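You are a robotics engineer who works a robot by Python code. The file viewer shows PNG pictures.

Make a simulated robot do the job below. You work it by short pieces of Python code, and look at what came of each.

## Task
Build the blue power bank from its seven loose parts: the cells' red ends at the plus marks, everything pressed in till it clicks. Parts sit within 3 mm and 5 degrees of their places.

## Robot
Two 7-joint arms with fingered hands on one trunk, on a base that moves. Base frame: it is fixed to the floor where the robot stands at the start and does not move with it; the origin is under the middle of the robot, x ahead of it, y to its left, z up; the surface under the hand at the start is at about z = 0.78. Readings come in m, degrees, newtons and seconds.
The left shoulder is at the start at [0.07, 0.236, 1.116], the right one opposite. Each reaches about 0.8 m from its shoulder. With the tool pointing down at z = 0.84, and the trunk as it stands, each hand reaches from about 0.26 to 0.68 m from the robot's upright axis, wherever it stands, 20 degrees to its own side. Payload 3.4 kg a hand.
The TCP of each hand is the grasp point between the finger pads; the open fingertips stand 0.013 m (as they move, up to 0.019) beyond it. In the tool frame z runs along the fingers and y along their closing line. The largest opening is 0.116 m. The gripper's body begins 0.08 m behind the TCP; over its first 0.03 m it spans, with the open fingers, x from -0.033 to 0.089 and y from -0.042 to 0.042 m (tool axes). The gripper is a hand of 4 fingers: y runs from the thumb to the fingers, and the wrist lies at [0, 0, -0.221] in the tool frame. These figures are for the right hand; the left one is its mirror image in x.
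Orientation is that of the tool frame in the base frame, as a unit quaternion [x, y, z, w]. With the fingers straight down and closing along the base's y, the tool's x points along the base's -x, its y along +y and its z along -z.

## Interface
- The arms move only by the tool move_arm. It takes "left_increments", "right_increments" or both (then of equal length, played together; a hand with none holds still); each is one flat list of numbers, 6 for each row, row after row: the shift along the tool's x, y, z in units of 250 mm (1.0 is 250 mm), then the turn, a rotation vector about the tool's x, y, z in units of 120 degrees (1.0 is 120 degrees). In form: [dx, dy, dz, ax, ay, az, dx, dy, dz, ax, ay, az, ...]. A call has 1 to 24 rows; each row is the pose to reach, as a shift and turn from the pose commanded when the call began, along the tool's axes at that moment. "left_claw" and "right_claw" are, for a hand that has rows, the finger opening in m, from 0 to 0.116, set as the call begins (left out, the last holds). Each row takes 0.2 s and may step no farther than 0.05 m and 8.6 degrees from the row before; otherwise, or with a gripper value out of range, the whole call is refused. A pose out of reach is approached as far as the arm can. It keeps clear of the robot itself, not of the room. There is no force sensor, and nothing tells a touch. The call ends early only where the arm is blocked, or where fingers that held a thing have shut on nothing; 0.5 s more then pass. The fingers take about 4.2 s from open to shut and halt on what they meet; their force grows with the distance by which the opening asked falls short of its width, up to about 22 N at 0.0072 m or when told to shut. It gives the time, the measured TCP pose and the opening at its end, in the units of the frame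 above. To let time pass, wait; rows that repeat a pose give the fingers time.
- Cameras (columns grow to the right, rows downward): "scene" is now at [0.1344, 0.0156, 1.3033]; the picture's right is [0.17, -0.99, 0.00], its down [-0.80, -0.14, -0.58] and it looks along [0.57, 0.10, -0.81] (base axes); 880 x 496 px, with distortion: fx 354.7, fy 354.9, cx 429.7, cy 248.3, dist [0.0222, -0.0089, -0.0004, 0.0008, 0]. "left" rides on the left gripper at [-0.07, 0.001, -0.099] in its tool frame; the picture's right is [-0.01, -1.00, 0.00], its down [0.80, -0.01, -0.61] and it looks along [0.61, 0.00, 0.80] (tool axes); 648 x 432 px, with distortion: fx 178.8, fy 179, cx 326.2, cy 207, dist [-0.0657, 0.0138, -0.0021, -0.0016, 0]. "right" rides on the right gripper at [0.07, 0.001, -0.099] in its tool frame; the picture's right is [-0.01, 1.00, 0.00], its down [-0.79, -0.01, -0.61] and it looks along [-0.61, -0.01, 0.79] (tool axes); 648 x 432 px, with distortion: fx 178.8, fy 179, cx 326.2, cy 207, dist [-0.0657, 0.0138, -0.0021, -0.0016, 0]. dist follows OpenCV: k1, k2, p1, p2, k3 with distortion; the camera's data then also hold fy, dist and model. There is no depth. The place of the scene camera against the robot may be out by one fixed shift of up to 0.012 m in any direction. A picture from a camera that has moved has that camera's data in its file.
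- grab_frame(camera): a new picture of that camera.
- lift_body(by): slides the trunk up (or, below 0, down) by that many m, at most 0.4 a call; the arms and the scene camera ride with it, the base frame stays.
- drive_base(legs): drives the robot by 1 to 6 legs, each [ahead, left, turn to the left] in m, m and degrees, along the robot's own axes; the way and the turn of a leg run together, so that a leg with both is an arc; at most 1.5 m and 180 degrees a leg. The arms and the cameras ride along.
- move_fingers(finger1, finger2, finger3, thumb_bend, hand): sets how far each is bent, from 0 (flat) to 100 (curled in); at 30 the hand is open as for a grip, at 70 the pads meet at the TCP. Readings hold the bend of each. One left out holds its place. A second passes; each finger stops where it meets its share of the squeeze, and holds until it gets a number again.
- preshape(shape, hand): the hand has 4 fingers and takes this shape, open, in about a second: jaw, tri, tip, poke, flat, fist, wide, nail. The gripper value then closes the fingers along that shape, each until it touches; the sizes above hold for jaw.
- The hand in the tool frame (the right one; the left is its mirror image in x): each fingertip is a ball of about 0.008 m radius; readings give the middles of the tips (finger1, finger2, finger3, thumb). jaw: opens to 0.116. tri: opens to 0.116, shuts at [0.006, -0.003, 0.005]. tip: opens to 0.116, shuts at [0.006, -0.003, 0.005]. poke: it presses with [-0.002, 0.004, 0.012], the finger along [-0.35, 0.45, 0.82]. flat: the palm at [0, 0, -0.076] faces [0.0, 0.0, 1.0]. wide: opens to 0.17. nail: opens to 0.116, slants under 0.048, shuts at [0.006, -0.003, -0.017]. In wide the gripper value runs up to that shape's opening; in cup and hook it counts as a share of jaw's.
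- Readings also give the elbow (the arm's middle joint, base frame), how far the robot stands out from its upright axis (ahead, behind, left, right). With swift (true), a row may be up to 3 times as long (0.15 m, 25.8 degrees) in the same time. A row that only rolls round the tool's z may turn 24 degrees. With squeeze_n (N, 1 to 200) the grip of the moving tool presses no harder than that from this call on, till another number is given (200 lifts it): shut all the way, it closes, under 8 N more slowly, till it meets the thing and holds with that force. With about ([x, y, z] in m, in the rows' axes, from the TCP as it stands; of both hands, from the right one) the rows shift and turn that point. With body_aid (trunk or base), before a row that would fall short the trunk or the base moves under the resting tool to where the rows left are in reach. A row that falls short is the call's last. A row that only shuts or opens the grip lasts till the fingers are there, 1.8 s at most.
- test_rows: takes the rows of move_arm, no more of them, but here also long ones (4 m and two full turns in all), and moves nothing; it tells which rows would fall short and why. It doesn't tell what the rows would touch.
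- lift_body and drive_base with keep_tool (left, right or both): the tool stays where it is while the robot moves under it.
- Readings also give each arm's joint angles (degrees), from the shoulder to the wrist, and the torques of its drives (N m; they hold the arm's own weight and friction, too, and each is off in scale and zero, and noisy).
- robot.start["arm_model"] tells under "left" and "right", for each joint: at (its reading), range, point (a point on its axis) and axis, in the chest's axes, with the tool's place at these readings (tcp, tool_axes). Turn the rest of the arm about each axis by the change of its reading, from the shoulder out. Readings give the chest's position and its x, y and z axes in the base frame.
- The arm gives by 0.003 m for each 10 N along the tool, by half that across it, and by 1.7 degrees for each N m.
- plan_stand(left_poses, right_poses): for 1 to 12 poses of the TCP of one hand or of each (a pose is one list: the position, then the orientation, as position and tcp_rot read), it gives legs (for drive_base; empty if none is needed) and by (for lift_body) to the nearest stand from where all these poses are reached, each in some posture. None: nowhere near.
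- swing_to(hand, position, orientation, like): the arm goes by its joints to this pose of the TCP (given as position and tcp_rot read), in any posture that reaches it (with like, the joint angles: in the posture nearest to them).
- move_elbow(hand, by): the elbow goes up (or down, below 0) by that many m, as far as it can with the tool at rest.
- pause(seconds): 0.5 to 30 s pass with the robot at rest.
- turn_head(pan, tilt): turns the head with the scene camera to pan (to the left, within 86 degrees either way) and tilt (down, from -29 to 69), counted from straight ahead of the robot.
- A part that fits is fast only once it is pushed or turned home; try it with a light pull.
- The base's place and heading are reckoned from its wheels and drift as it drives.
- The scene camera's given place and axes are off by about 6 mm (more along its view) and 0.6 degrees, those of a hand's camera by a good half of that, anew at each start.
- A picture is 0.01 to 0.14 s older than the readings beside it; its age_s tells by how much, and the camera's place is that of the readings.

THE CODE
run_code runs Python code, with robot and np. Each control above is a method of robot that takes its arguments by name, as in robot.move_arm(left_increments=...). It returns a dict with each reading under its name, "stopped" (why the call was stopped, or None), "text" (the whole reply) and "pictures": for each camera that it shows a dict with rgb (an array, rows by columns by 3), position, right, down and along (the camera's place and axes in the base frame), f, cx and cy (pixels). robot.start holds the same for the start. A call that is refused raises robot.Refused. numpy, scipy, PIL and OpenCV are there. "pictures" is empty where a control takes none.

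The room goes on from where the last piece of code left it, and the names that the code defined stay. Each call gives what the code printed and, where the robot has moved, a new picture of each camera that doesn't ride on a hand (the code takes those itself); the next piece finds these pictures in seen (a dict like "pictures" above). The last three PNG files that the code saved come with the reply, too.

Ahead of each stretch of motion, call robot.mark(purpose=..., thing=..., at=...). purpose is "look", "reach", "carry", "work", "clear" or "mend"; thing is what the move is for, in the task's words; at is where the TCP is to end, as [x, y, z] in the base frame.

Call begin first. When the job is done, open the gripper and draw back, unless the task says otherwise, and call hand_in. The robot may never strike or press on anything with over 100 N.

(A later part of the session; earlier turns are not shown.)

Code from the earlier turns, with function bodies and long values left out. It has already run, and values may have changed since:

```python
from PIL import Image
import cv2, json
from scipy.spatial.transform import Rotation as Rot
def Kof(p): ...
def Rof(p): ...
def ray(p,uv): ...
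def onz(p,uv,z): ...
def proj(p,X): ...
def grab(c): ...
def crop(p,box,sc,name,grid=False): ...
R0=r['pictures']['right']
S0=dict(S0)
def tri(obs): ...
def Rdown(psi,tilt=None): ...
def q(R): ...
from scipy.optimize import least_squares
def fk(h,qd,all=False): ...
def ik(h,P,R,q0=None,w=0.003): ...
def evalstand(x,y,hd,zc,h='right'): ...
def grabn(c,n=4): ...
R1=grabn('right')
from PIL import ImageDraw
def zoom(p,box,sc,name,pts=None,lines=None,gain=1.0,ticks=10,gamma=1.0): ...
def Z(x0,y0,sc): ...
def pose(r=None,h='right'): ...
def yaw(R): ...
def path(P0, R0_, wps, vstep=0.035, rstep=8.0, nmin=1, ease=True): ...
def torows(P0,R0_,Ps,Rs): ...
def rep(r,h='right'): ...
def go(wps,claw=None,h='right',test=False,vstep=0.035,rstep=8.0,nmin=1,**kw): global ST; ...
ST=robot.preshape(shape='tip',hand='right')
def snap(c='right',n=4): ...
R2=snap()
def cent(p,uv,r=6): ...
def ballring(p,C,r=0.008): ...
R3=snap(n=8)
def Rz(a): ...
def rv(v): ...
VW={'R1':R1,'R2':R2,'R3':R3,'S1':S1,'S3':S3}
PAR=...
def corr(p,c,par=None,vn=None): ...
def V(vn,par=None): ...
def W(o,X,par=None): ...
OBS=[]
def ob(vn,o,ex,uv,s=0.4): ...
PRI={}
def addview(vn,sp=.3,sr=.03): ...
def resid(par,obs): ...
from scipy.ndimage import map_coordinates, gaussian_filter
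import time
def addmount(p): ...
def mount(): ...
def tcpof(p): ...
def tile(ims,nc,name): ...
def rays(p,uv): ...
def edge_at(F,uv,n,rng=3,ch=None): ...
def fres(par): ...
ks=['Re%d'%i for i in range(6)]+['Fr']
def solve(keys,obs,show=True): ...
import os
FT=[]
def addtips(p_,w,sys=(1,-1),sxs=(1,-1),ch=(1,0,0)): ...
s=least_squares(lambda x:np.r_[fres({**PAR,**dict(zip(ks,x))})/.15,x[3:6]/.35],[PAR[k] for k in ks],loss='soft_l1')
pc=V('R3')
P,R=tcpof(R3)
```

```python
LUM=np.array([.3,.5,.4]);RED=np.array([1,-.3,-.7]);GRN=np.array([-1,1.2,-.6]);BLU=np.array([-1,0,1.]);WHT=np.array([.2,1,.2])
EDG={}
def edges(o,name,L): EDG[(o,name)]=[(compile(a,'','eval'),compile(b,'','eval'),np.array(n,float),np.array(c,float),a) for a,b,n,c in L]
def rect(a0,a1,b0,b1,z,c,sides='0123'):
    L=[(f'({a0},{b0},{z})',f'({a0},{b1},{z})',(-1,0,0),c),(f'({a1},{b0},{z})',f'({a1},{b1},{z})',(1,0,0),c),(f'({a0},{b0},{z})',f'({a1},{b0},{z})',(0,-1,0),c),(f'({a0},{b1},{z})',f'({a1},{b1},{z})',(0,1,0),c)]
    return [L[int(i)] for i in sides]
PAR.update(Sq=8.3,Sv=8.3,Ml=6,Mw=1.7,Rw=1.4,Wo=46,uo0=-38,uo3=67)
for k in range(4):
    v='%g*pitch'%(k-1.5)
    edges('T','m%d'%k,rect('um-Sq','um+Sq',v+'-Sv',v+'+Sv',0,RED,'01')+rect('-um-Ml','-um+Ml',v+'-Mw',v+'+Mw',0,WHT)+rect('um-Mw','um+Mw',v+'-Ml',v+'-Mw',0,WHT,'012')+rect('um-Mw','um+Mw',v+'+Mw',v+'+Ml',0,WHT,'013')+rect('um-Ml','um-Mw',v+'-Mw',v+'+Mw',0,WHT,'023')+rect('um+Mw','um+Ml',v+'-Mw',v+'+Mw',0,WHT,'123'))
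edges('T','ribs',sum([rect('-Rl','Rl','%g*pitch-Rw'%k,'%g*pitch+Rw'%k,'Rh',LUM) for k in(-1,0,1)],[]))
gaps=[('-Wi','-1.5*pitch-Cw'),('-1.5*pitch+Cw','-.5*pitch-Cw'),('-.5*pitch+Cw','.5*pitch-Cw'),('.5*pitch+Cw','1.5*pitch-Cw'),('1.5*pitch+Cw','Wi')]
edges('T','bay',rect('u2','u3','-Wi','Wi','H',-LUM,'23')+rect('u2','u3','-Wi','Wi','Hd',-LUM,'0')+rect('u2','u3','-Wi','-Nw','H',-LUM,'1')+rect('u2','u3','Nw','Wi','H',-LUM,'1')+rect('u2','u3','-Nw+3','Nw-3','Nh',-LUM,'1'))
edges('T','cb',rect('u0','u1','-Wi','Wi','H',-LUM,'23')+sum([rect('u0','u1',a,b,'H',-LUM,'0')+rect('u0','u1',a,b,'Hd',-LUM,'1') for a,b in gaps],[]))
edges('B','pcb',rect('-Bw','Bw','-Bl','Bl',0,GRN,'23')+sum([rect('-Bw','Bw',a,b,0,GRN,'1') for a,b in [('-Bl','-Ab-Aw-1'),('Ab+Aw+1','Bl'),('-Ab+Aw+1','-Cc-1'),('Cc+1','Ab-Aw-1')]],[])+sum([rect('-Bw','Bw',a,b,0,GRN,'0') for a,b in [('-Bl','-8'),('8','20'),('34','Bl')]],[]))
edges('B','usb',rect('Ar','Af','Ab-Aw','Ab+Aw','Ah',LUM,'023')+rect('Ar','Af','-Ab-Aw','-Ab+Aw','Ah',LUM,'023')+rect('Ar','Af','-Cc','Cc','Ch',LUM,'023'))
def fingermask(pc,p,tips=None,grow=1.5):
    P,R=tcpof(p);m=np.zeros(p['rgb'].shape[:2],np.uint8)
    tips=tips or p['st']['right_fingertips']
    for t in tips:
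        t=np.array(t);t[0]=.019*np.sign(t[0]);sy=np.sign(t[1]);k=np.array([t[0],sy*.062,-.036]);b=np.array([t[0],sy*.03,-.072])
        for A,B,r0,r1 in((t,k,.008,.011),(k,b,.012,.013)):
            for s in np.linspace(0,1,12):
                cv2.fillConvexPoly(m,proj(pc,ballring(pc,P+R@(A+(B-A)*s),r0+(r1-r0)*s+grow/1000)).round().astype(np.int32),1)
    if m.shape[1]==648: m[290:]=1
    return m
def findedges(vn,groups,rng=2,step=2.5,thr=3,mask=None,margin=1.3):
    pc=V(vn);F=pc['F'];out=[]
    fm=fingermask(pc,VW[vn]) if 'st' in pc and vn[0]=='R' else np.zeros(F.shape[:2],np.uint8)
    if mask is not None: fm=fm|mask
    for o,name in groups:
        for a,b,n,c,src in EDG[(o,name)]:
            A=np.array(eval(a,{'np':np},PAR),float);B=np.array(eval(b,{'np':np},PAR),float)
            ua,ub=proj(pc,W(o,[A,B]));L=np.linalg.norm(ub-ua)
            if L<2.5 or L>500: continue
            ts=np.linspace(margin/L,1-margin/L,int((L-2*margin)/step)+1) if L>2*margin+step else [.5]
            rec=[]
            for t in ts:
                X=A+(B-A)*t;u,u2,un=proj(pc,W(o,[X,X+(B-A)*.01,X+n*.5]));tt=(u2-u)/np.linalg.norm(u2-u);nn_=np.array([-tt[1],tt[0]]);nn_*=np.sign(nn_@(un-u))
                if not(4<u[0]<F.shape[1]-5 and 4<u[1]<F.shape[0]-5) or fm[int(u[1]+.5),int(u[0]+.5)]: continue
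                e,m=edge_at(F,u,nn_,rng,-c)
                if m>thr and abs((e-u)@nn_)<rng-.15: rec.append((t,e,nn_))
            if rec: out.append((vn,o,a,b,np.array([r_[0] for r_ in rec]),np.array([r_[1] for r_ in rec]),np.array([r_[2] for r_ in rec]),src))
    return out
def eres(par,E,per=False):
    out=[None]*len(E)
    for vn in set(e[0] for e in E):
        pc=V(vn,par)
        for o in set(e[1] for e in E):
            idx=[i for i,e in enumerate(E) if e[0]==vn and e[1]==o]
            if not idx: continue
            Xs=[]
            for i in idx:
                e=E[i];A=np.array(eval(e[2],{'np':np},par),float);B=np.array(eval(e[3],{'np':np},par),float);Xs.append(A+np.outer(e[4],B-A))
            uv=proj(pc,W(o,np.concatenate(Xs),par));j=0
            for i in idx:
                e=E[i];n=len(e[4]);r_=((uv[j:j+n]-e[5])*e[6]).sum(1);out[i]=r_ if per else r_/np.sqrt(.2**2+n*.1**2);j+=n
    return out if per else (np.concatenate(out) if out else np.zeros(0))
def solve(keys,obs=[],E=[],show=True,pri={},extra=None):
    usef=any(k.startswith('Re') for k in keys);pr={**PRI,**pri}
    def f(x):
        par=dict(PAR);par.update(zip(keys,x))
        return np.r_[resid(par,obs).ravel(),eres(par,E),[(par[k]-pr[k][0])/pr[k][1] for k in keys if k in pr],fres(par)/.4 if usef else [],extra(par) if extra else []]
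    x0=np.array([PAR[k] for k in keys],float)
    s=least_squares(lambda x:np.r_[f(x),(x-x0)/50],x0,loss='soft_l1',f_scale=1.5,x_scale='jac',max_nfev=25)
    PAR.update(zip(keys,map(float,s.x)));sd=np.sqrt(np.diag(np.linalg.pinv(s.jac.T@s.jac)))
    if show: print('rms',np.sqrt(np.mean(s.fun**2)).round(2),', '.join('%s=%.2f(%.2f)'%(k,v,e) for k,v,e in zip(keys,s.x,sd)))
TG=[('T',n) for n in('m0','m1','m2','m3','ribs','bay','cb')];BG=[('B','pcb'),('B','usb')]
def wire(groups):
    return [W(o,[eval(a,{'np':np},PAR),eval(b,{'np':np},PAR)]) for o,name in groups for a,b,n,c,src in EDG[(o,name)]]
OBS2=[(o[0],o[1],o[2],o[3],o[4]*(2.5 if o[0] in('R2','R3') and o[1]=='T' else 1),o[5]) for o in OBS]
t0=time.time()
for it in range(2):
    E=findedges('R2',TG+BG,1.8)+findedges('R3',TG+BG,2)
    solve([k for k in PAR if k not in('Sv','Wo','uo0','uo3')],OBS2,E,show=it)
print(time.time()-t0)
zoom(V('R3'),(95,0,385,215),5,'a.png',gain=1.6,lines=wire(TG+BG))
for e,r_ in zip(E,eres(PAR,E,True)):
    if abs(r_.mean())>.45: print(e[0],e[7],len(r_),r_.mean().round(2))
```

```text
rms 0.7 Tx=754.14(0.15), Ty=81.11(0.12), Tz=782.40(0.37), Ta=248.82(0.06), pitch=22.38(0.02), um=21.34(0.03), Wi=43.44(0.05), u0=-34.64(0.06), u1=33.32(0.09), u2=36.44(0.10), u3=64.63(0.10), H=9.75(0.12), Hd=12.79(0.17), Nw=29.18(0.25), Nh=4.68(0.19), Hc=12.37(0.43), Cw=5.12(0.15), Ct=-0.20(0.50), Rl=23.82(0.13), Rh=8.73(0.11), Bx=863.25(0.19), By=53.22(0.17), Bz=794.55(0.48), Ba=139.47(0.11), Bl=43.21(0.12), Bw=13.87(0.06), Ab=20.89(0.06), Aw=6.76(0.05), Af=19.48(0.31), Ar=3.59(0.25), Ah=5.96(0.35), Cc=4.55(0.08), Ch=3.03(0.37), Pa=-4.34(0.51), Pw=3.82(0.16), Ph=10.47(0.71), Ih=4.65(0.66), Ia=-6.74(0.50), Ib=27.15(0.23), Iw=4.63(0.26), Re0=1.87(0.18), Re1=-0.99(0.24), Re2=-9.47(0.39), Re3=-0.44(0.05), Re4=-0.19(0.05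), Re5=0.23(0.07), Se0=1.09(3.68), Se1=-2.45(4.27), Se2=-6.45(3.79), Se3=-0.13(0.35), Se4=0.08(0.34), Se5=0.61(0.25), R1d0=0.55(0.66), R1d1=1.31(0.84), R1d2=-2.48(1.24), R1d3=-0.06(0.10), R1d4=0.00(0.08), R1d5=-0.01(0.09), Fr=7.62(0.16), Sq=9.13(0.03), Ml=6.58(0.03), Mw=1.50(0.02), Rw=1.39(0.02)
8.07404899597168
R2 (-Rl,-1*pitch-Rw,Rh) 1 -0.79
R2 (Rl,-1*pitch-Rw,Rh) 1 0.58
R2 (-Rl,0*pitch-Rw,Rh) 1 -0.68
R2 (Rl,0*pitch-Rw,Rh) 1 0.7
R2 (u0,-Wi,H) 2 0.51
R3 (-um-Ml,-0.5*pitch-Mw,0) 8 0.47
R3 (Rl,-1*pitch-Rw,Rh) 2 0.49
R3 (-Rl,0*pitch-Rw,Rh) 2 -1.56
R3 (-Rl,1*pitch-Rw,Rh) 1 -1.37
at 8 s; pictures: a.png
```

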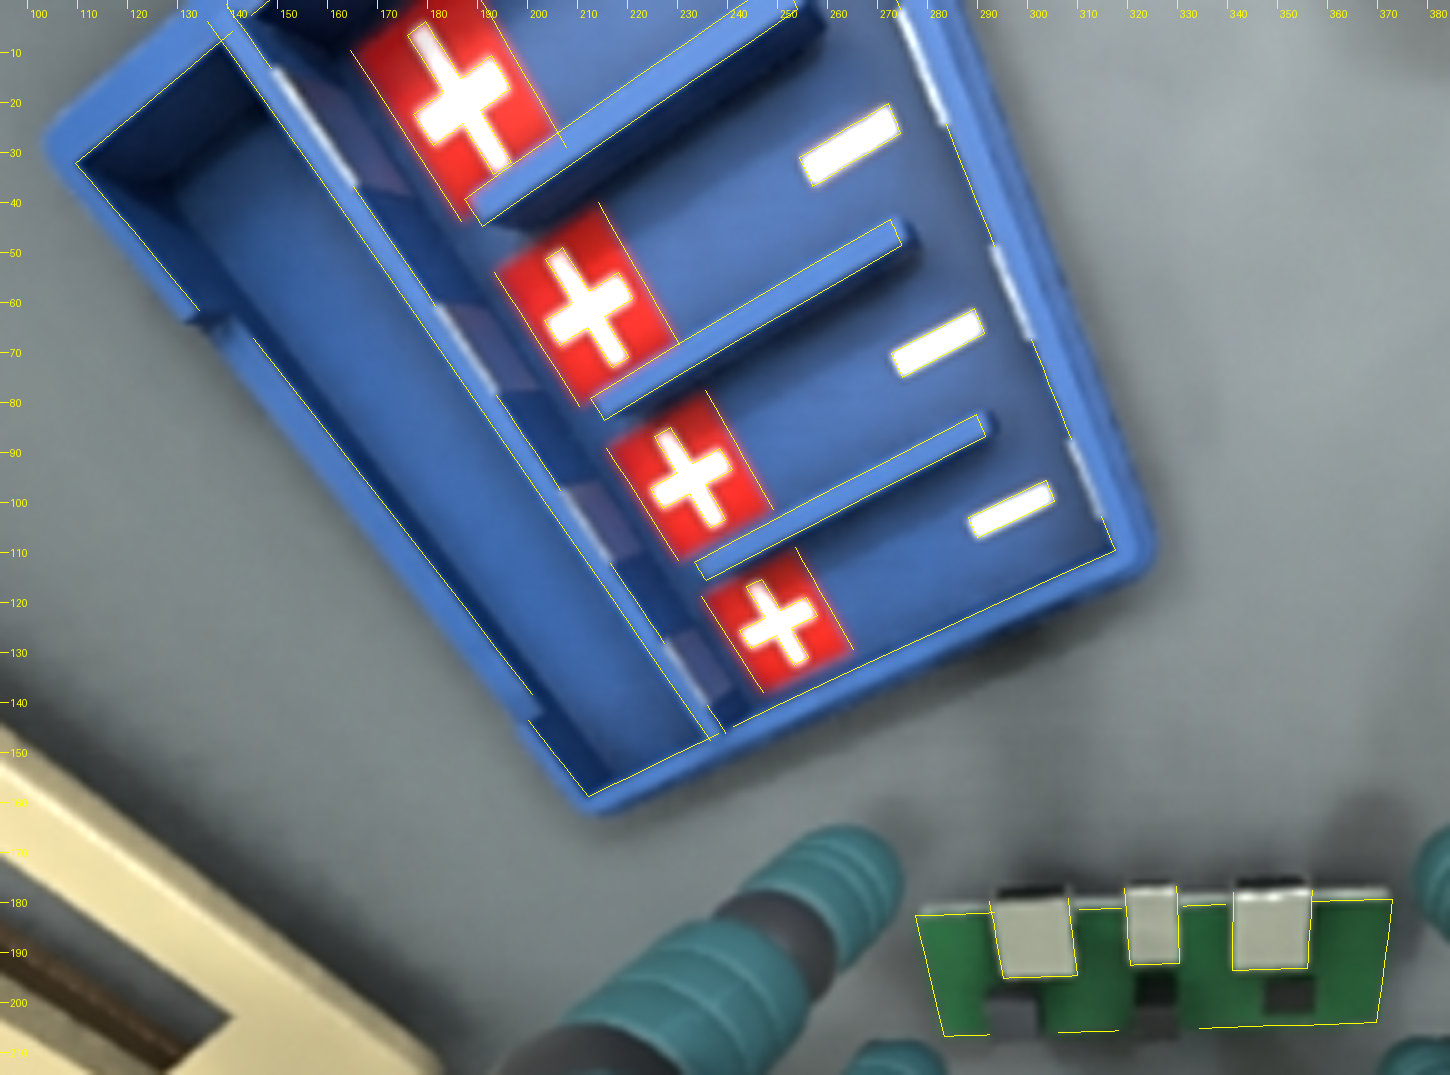

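```python
def rectify(vn,o,box,z,sc=8,gain=1.7,lines=None,name=None,gamma=1.):
    pc=V(vn) if isinstance(vn,str) else vn;a0,b0,a1,b1=box
    aa,bb=np.meshgrid(a0+(np.arange(int((a1-a0)*sc))+.5)/sc,b1-(np.arange(int((b1-b0)*sc))+.5)/sc)
    X=W(o,np.c_[aa.ravel(),bb.ravel(),np.full(aa.size,z)]);Xc=(X-pc['position'])@Rof(pc)
    x,y=Xc[:,0]/Xc[:,2],Xc[:,1]/Xc[:,2];k1,k2,p1,p2,_=pc['dist'];r2=x*x+y*y;g=1+k1*r2+k2*r2*r2
    u=(x*g+2*p1*x*y+p2*(r2+2*x*x))*pc['f']+pc['cx'];v=(y*g+p1*(r2+2*y*y)+2*p2*x*y)*pc['fy']+pc['cy']
    a=cv2.remap(pc['F'].astype(np.float32),u.reshape(aa.shape).astype(np.float32),v.reshape(aa.shape).astype(np.float32),cv2.INTER_CUBIC)
    im=Image.fromarray((255*np.clip(a*gain/255,0,1)**gamma).astype(np.uint8));d=ImageDraw.Draw(im);f=lambda a,b:((a-a0)*sc,(b1-b)*sc)
    for t in range(int(np.ceil(a0/10))*10,int(a1),10): d.line([f(t,b1),f(t,b1-1)],fill='yellow');d.text(f(t+.3,b1-1),str(t),fill='yellow')
    for t in range(int(np.ceil(b0/10))*10,int(b1),10): d.line([f(a0,t),f(a0+1,t)],fill='yellow');d.text(f(a0+1.2,t+.6),str(t),fill='yellow')
    for L in lines or []: d.line([f(*x[:2]) for x in L],fill='yellow')
    if name: im.save(name)
    return im
rectify('R2','T',(-46,-55,76,55),10,9,name='a.png');rectify('R3','T',(-46,-55,76,55),10,9,name='b.png',gain=2);rectify('S3','T',(-50,-62,76,55),10,9,name='c.png',gain=2)
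```

```text
at 8 s; pictures: a.png, b.png, c.png
```

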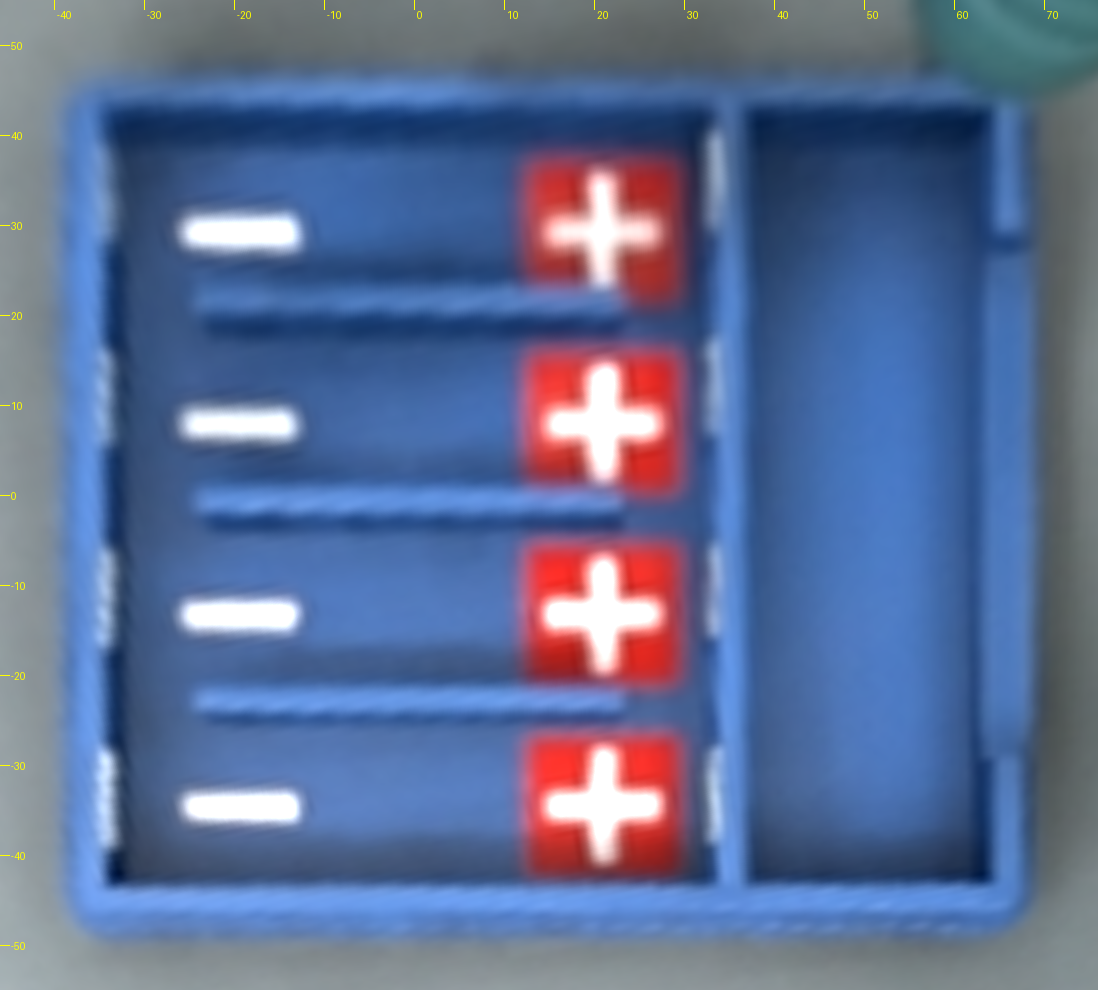

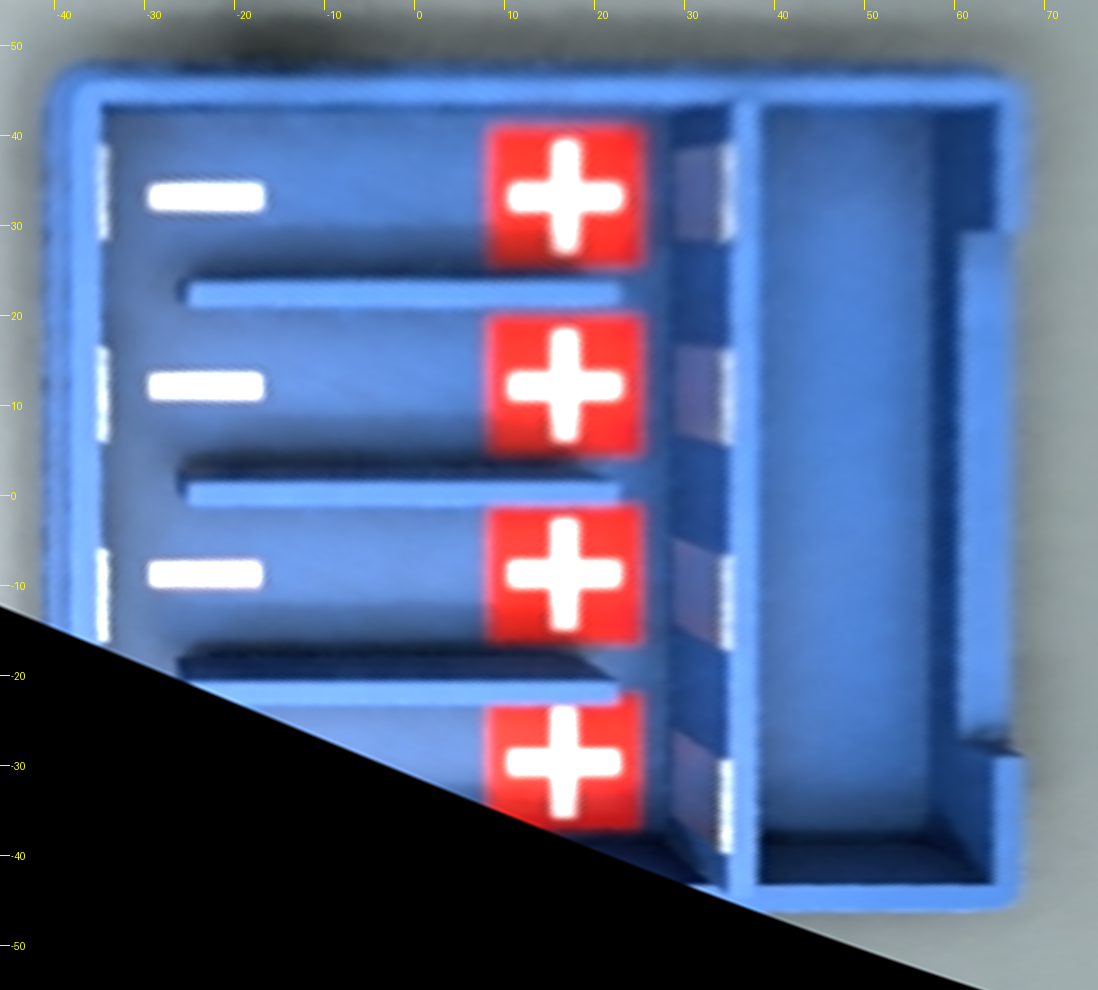

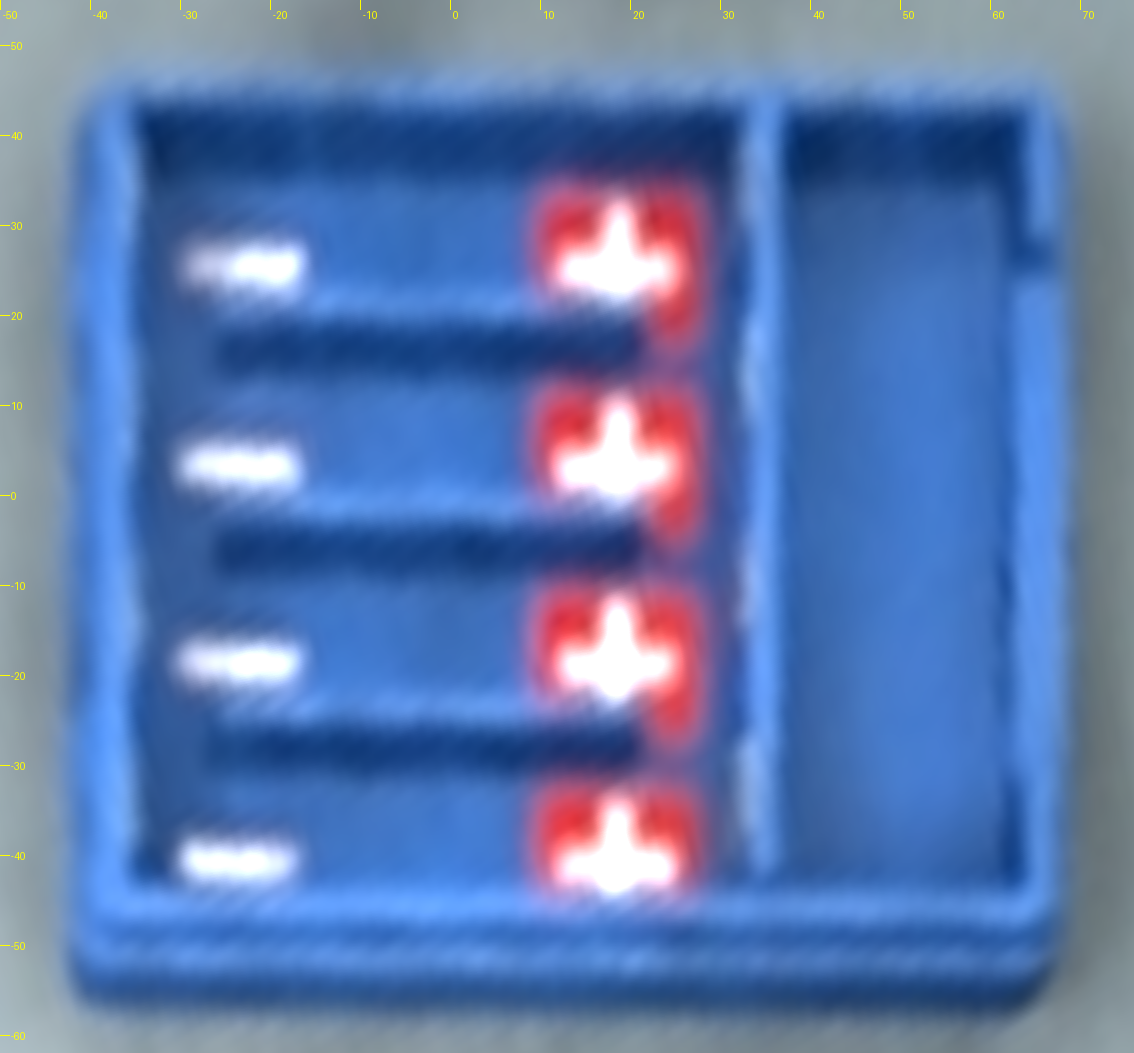

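```python
def cur(): return tcpof(grab('right'))
def go(wps,claw=None,h='right',test=False,vstep=0.035,rstep=8.0,nmin=1,frm=None,**kw):
    global ST,CMD
    P0,R0_=frm or (cur() if h=='right' else pose(ST,h));Ps,Rs=path(P0,R0_,wps,vstep,rstep,nmin)
    if test:
        k=np.unique(np.linspace(0,len(Ps)-1,min(24,len(Ps))).round().astype(int))
        t=robot.test_rows(**{h+'_increments':torows(P0,R0_,Ps[k],Rs[k])});print(len(Ps),'rows:',t['text']);return t
    for i in range(0,len(Ps),24):
        a={h+'_increments':torows(P0,R0_,Ps[i:i+24],Rs[i:i+24])}
        if claw is not None and i==0: a[h+'_claw']=float(claw)
        ST=robot.move_arm(**a,**kw)
        if ST['stopped']: print(ST['stopped']);break
        P0,R0_=Ps[i:i+24][-1],Rs[i:i+24][-1]
    if h=='right':
        CMD=(Ps[-1],Rs[-1]);status()
    else: rep(ST,h)
def status():
    P,R=cur();print('t',ST['time_s'],'P',(P*1000).round(1),'yaw %.2f'%yaw(R),'err mm',((P-CMD[0])*1000).round(1),'deg',np.degrees(Rot.from_matrix(CMD[1].T@R).as_rotvec()).round(2),'w',ST['right_width'],'bend',ST['right_bend'],'\n  q',ST['right_joint angles'],'tau',ST['right_joint torques'])
def fingers(**k):
    global ST
    ST=robot.move_fingers(hand='right',**k);print('t',ST['time_s'],ST['stopped'],ST['right_shape'],ST['right_width'],ST['right_bend'],ST['right_fingertips'])
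def shot(vn,n=6,sp=.3,sr=.03):
    VW[vn]=snap('right' if vn[0]=='R' else 'scene',n);addview(vn,sp,sr)
    if vn[0]=='R': addmount(VW[vn])
    return VW[vn]
def balls(vn):
    pc=V(vn);P,R=tcpof(VW[vn]);return [(ballring(pc,P+R@np.array([.019*np.sign(t[0]),t[1],t[2]])),'cyan') for t in VW[vn]['st']['right_fingertips']]
Rg=Rdown(PAR['Ba']-180);Pg=W('B',[PAR['Pa']+19,0,15.0]);print(Pg)
robot.mark(purpose='reach',thing='circuit board of the power bank',at=[float(x) for x in Pg])
fingers(finger1=30,thumb_bend=30,finger2=65,finger3=65)
go([(Pg+[0,0,.008],Rg),(Pg+[0,0,.002],Rg)],vstep=.012,squeeze_n=14)
print(ST['right_fingertips'])
shot('R4');shot('S4')
zoom(V('R4'),(240,150,410,260),8,'a.png',gain=2,lines=wire(BG)+balls('R4'))
zoom(V('S4'),(565,175,675,265),10,'c.png',gain=1.8)
```

```text
[0.8521 0.0627 0.8095]
t 9.3 None fingers 0.109 [36.0, 65.0, 65.0, 26.0] [[0.0195, 0.0588, 0.0057], [-0.0196, 0.0159, 0.0042], [-0.0184, -0.0159, 0.0049], [0.0188, -0.0659, 0.0055]]
t 10.5 P [852.4  62.3 810.6] yaw -40.48 err mm [ 0.3 -0.4 -1. ] deg [ 0.04  0.3  -0.06] w 0.1173 bend [30.0, 65.0, 65.0, 26.0] 
  q [80.1, 33.1, -88.7, 63.8, -95.4, 82.7, 161.0] tau [14.1, 0.41, 5.74, 1.23, -0.04, 0.03, 0.24]
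[[0.0191, 0.0661, 0.0052], [-0.0193, 0.0148, 0.0039], [-0.0194, -0.0147, 0.0048], [0.0188, -0.0659, 0.0055]]
at 10 s; pictures: scene, a.png, c.png
```

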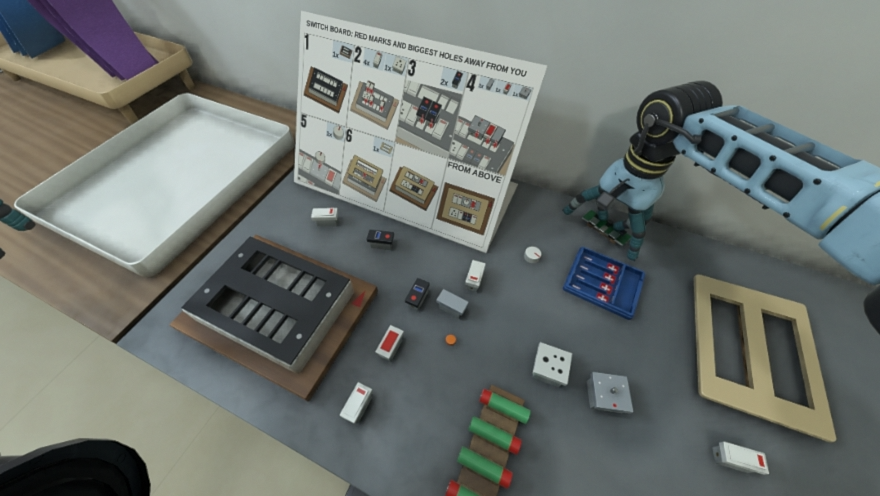

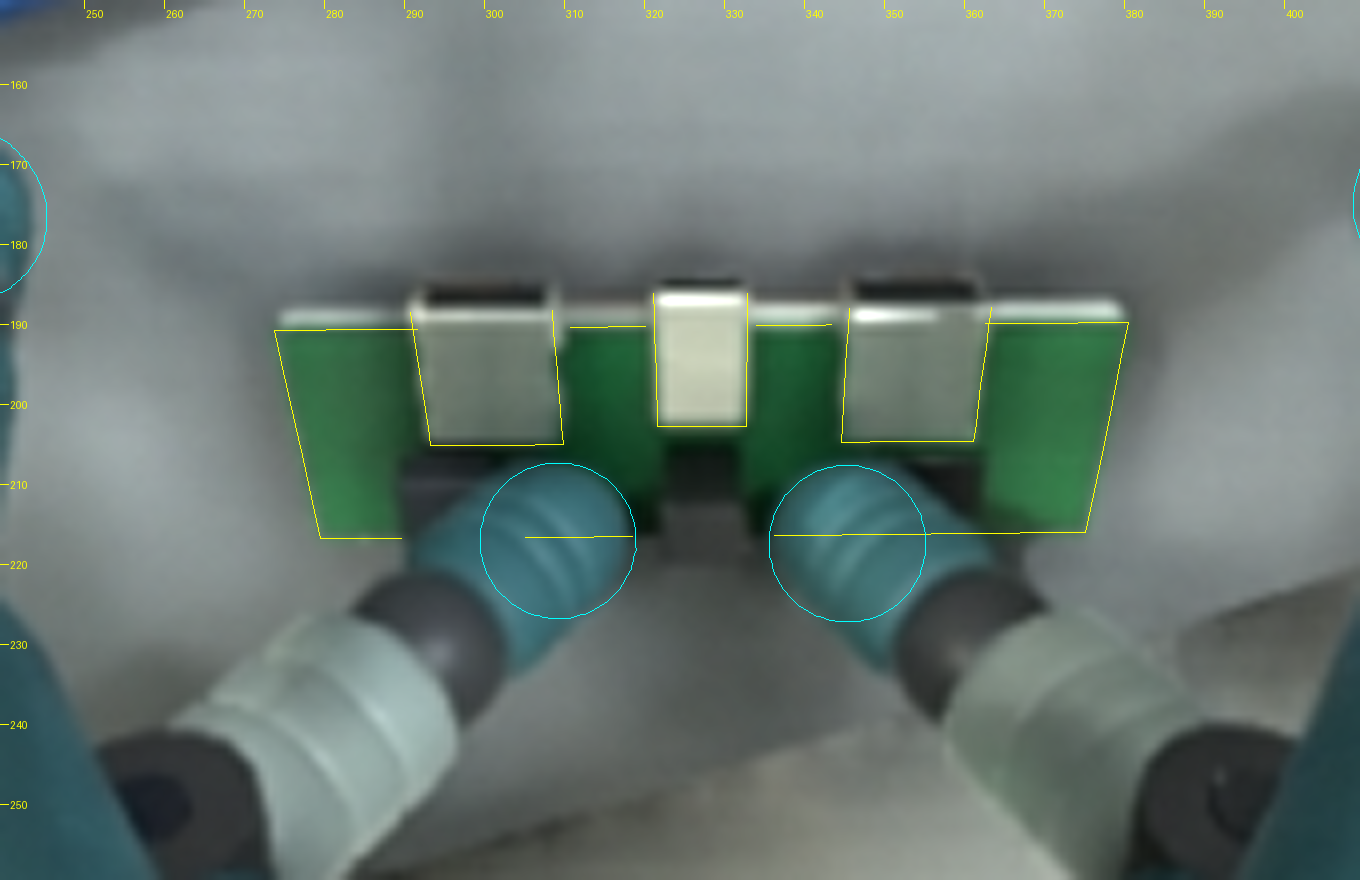

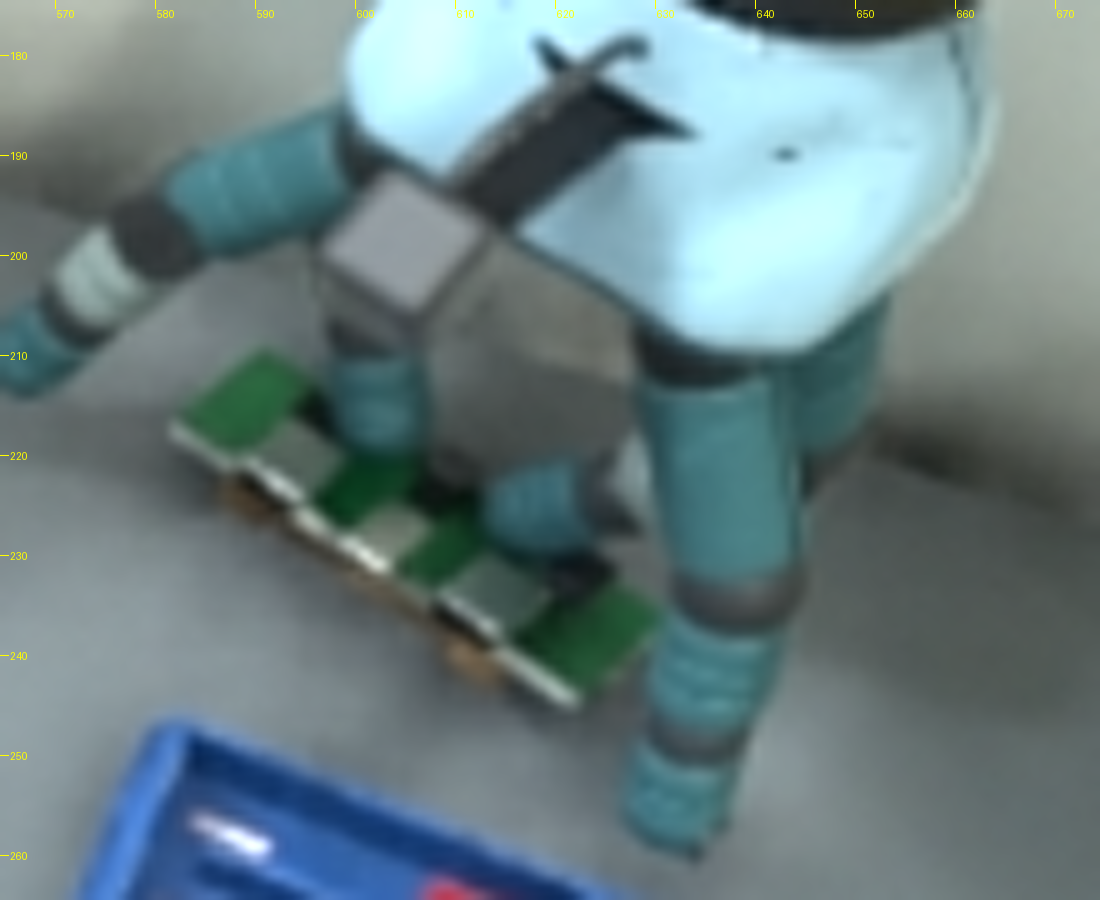

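```python
z4=Z(240,150,8)
for e,a in [('(Pa+Pw,0,Ph)',(700,502)),('(Pa-Pw,0,Ph)',(700,568)),('(Pa+Pw,0,0)',(701,446))]: ob('R4','B',e,z4(*a));OBS2.append(OBS[-1])
edges('T','ribs',sum([rect('-Rl','Rl','%g*pitch-Rw'%k,'%g*pitch+Rw'%k,'Rh',LUM,'23') for k in(-1,0,1)],[]))
addview('R3');addview('R2')
E=findedges('R2',TG+BG,1.8)+findedges('R3',TG+BG,2)+findedges('R4',TG+BG,2)
solve([k for k in PAR if k not in('Sv','Wo','uo0','uo3') and not k.startswith('S4')],OBS2,E)
E_A=E
P,R=cur();print('post top in tool',R.T@(W('B',[PAR['Pa'],0,PAR['Ph']])-P)*1000,'board',R.T@(W('B',[0,0,0])-P)*1000)
go([(P+[0,0,-.0018],R)])
fingers(finger2=75,finger3=75)
shot('R5')
zoom(V('R5'),(240,150,410,260),8,'a.png',gain=2,lines=wire(BG)+balls('R5'));status()
```

```text
rms 0.53 Tx=754.15(0.28), Ty=81.19(0.25), Tz=783.90(0.72), Ta=249.21(0.09), pitch=22.23(0.07), um=21.16(0.07), Wi=43.18(0.14), u0=-34.48(0.12), u1=33.12(0.13), u2=36.20(0.15), u3=64.21(0.22), H=9.61(0.11), Hd=12.57(0.16), Nw=29.01(0.26), Nh=4.33(0.14), Hc=12.27(0.42), Cw=5.08(0.15), Ct=0.06(0.49), Rl=23.85(0.32), Rh=8.88(0.08), Bx=862.17(0.43), By=54.37(0.31), Bz=795.97(0.75), Ba=139.74(0.12), Bl=42.65(0.18), Bw=13.65(0.07), Ab=20.60(0.09), Aw=6.74(0.05), Af=19.12(0.29), Ar=3.58(0.24), Ah=5.97(0.33), Cc=4.43(0.06), Ch=3.01(0.34), Pa=-4.80(0.39), Pw=3.84(0.15), Ph=9.87(0.55), Ih=4.58(0.64), Ia=-6.74(0.48), Ib=26.74(0.23), Iw=4.63(0.25), Re0=1.51(0.21), Re1=0.17(0.25), Re2=-9.35(0.40), Re3=0.04(0.06), Re4=0.05(0.08), Re5=-0.01(0.08), Se0=4.83(3.84), Se1=-2.27(4.24), Se2=-2.52(3.80), Se3=-0.22(0.35), Se4=-0.06(0.35), Se5=0.32(0.25), R1d0=-0.11(0.68), R1d1=2.89(1.07), R1d2=-1.15(1.06), R1d3=-0.10(0.12), R1d4=-0.03(0.09), R1d5=-0.02(0.09), Fr=7.62(0.15), Sq=9.04(0.04), Ml=6.55(0.03), Mw=1.50(0.01), Rw=1.38(0.01), R4d0=-0.20(0.22), R4d1=-0.26(0.26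), R4d2=-0.13(0.23), R4d3=-0.01(0.03), R4d4=0.03(0.03), R4d5=-0.03(0.03), R3d0=-0.07(0.22), R3d1=-0.31(0.26), R3d2=0.24(0.21), R3d3=0.02(0.03), R3d4=-0.01(0.03), R3d5=-0.00(0.02), R2d0=0.07(0.23), R2d1=1.13(0.33), R2d2=0.05(0.27), R2d3=0.00(0.03), R2d4=-0.01(0.03), R2d5=0.04(0.04)
post top in tool [-17.4542   0.3114   4.6488] board [-12.7049   0.2998  14.5469]
t 11.0 P [853.2  62.4 809.8] yaw -40.53 err mm [0.8 0.  1. ] deg [0.02 0.1  0.05] w 0.1176 bend [30.0, 65.0, 65.0, 26.0] 
  q [80.0, 33.1, -88.7, 63.6, -95.4, 82.6, 160.9] tau [13.82, -0.37, 5.59, 0.78, -0.08, 0.03, 0.18]
t 11.8 None fingers 0.1176 [30.0, 69.0, 70.0, 26.0] [[0.0187, 0.0665, 0.0044], [-0.0185, 0.0111, 0.0023], [-0.0193, -0.0087, 0.0031], [0.0188, -0.0659, 0.0055]]
t 11.8 P [852.1  62.1 808.1] yaw -40.49 err mm [-0.3 -0.3 -0.6] deg [-0.    0.03  0.01] w 0.1176 bend [30.0, 69.0, 70.0, 26.0] 
  q [80.0, 33.0, -88.8, 63.5, -95.4, 82.5, 160.9] tau [14.47, 0.31, 5.76, 0.92, -0.01, 0.05, 0.2]
at 12 s; pictures: scene, a.png
```

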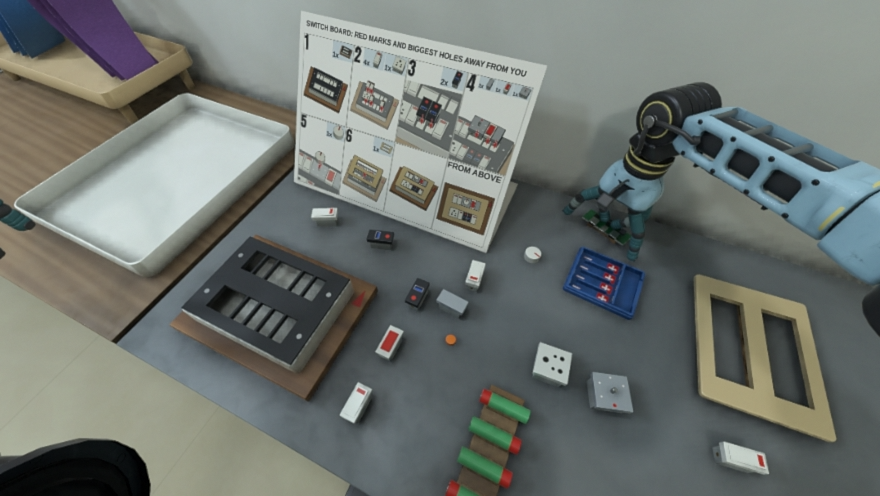

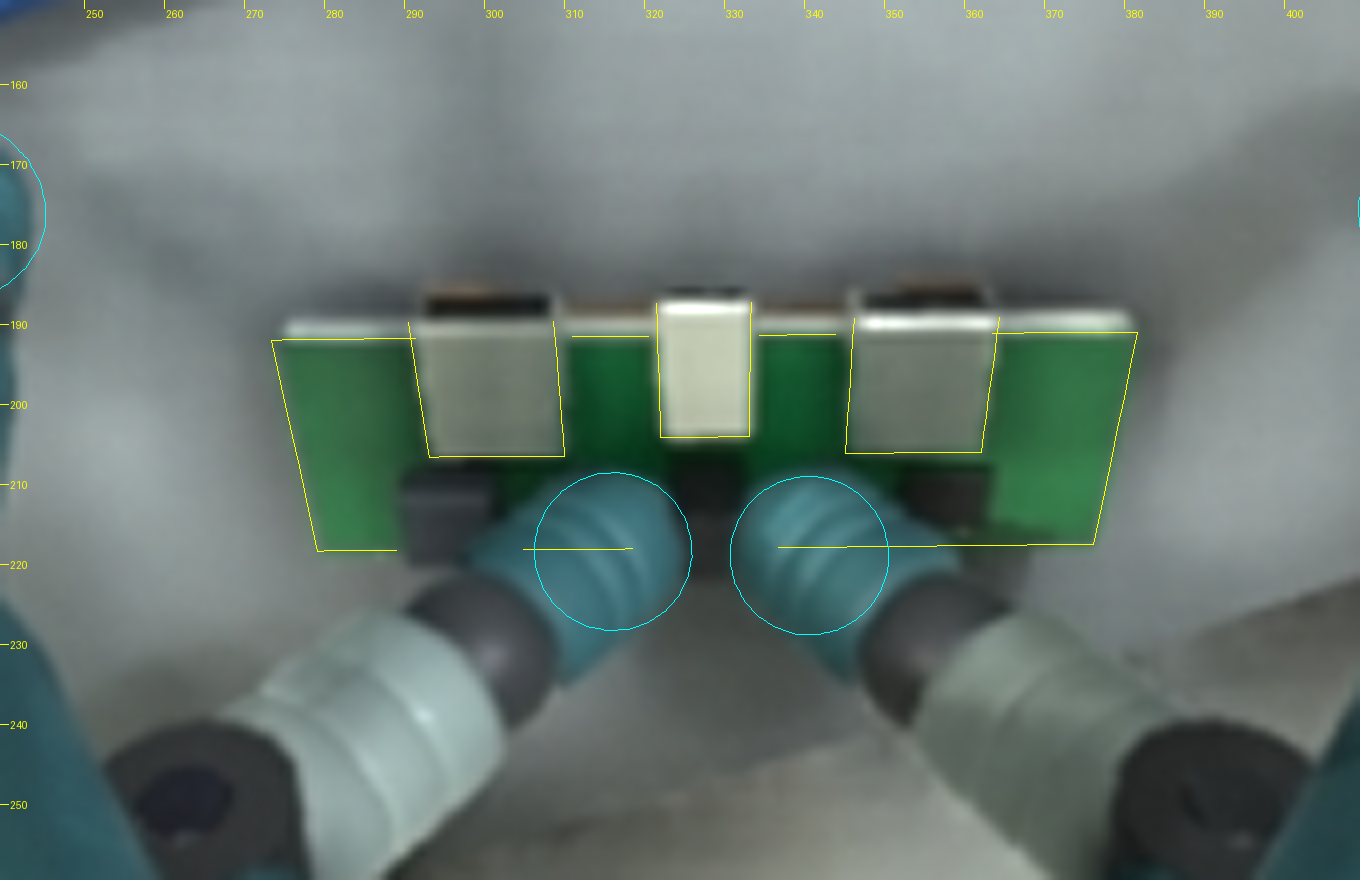

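```python
robot.mark(purpose='carry',thing='circuit board of the power bank',at=[0.731,0.02,0.805])
P,R=cur()
go([(P+[0,0,.012],R)],vstep=.006)
print(ST['right_fingertips'])
shot('R6');shot('S6')
zoom(V('R6'),(240,150,410,260),8,'a.png',gain=2,lines=balls('R6'))
zoom(V('S6'),(565,175,675,265),10,'c.png',gain=1.8)
```

```text
t 13.0 P [851.7  61.6 821.9] yaw -40.51 err mm [-0.4 -0.5  1.7] deg [-0.04 -0.03  0.02] w 0.1176 bend [30.0, 69.0, 70.0, 26.0] 
  q [81.1, 33.6, -88.3, 64.7, -95.1, 83.8, 161.4] tau [14.81, 0.31, 6.01, 1.12, -0.01, 0.12, 0.23]
[[0.0187, 0.0665, 0.0044], [-0.0185, 0.0111, 0.0023], [-0.0193, -0.0087, 0.0031], [0.0188, -0.0659, 0.0055]]
at 13 s; pictures: scene, a.png, c.png
```

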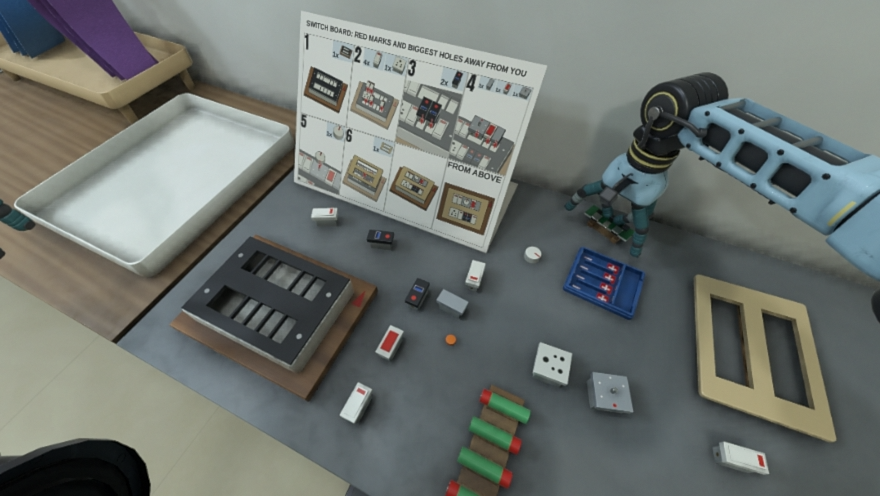

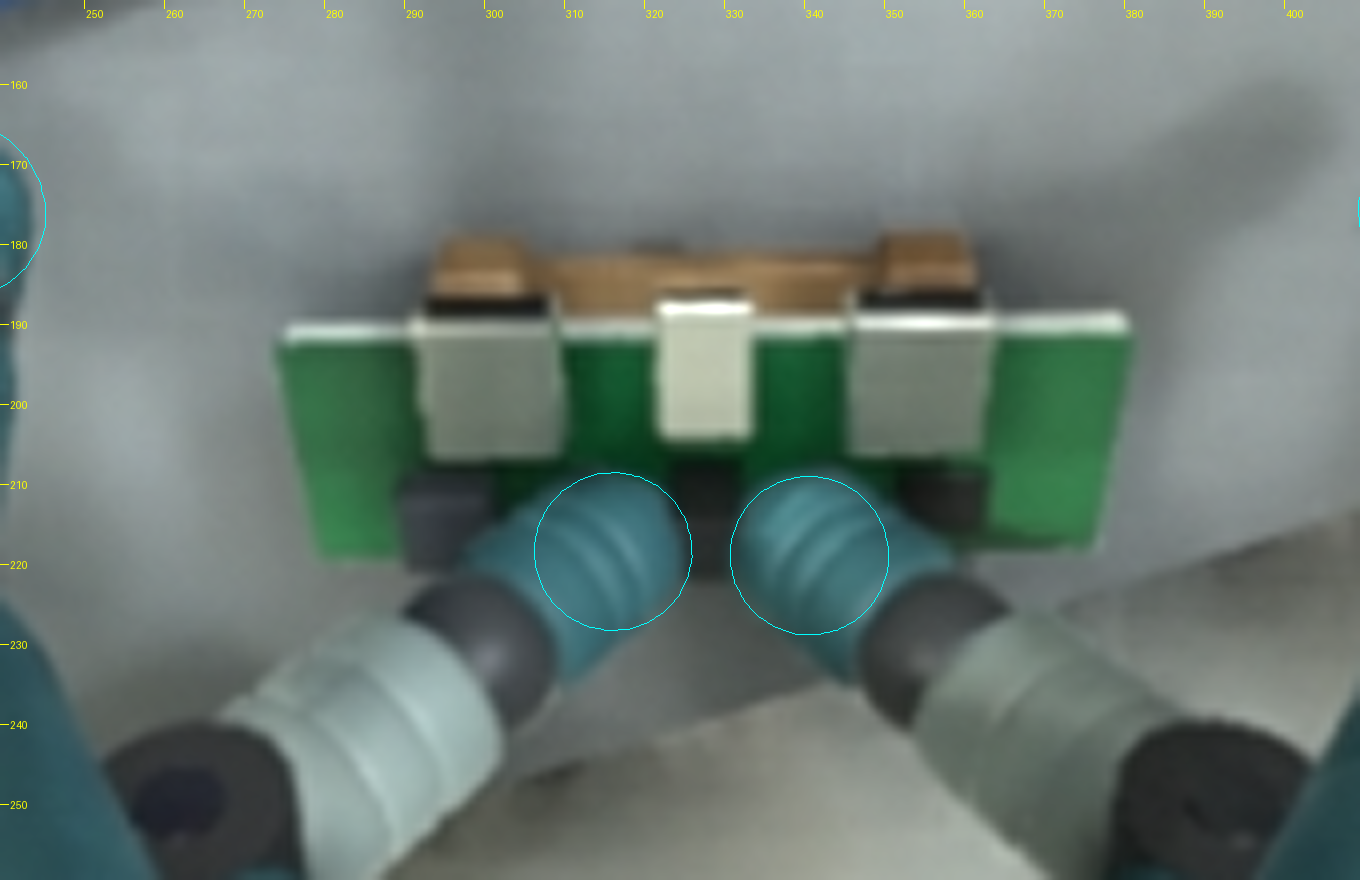

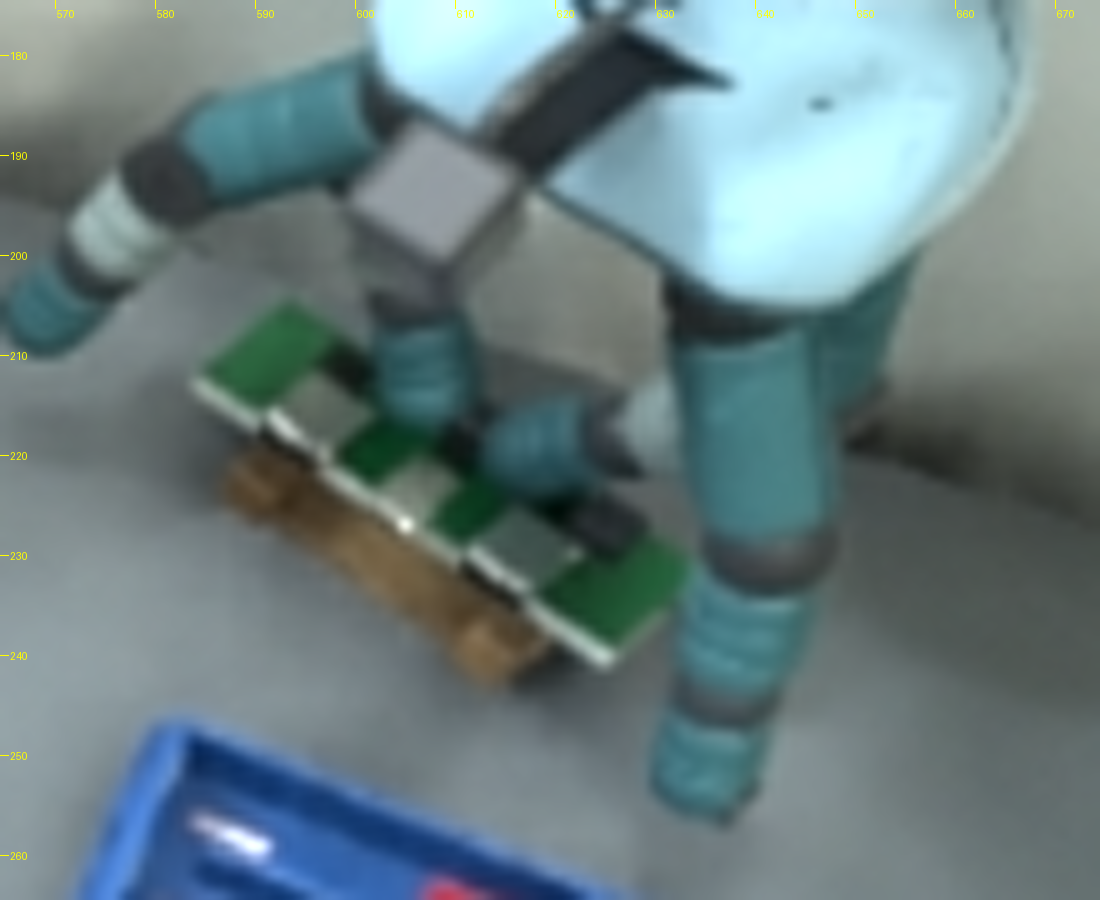

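```python
def setpose(o,P,R):
    a=np.degrees(np.arctan2(R[1,0]-R[0,1],R[0,0]+R[1,1]));r_=np.degrees(Rot.from_matrix(Rz(a).T@R).as_rotvec())
    PAR.update({o+'x':P[0]*1000,o+'y':P[1]*1000,o+'z':P[2]*1000,o+'a':a,o+'r0':r_[0],o+'r1':r_[1]})
def getpose(o):
    P=W(o,[0,0,0]);return P,(W(o,np.eye(3))-P).T*1000
def PK(o,tilt=True): return [o+k for k in(['x','y','z','a']+(['r0','r1'] if tilt else []))]
def DK(vn): return [vn+'d%d'%i for i in range(6)]
def mul(A,B): return A[0]+A[1]@B[0],A[1]@B[1]
def inv(A): return -A[1].T@A[0],A[1].T
def tool(vn):
    # tool pose as refined by the view's own correction
    p=VW[vn];a=corr(p,'R');b=V(vn)
    return mul(mul((b['position'],Rof(b)),inv((a['position'],Rof(a)))),tcpof(p))
def show(n,A): print(n,(A[0]*1000).round(2),Rot.from_matrix(A[1]).as_euler('ZYX',degrees=True).round(2))
PAR.update(Br0=0,Br1=0);PAR['Bz']+=13
for it in range(2):
    E=findedges('R6',BG,2.5);solve(PK('B'),[],E,show=it,pri={'Br0':(0,1),'Br1':(0,1)})
INH=mul(inv(tool('R6')),getpose('B'));show('in hand',INH)
tgt=mul(mul(getpose('T'),(np.array([50.2,0,22])/1000,np.eye(3))),inv(INH));show('tgt',tgt)
P,R=cur()
go([(P*.6+tgt[0]*.4+[0,0,.015],Rdown(0)),(tgt[0],Rdown(yaw(tgt[1])))])
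shot('R7',sp=1,sr=.15);shot('S7')
setpose('B',*mul(tool('R7'),INH))
zoom(V('R7'),(230,140,420,300),7,'a.png',gain=2,lines=wire(TG+BG))
zoom(V('R7'),(230,140,420,300),7,'b.png',gain=2)
zoom(V('S7'),(560,220,690,330),9,'c.png',gain=1.8)
```

```text
rms 0.74 Bx=862.13(0.11), By=53.56(0.09), Bz=809.55(0.17), Ba=139.66(0.15), Br0=0.15(0.20), Br1=0.85(0.54)
in hand [-13.2    0.69  12.26] [  -0.17   -1.16 -179.85]
tgt [732.36  21.91 818.42] [-110.96   -1.16  179.85]
t 16.5 P [729.6  23.4 817.7] yaw 69.06 err mm [-2.8  1.5 -0.7] deg [ 0.04 -0.01 -0.02] w 0.1176 bend [30.0, 69.0, 70.0, 26.0] 
  q [82.1, 60.1, -93.7, 103.6, -96.5, 80.5, 64.8] tau [10.3, 0.68, 6.35, 1.06, -0.17, 0.06, 0.19]
at 16 s; pictures: scene, a.png, b.png, c.png
```

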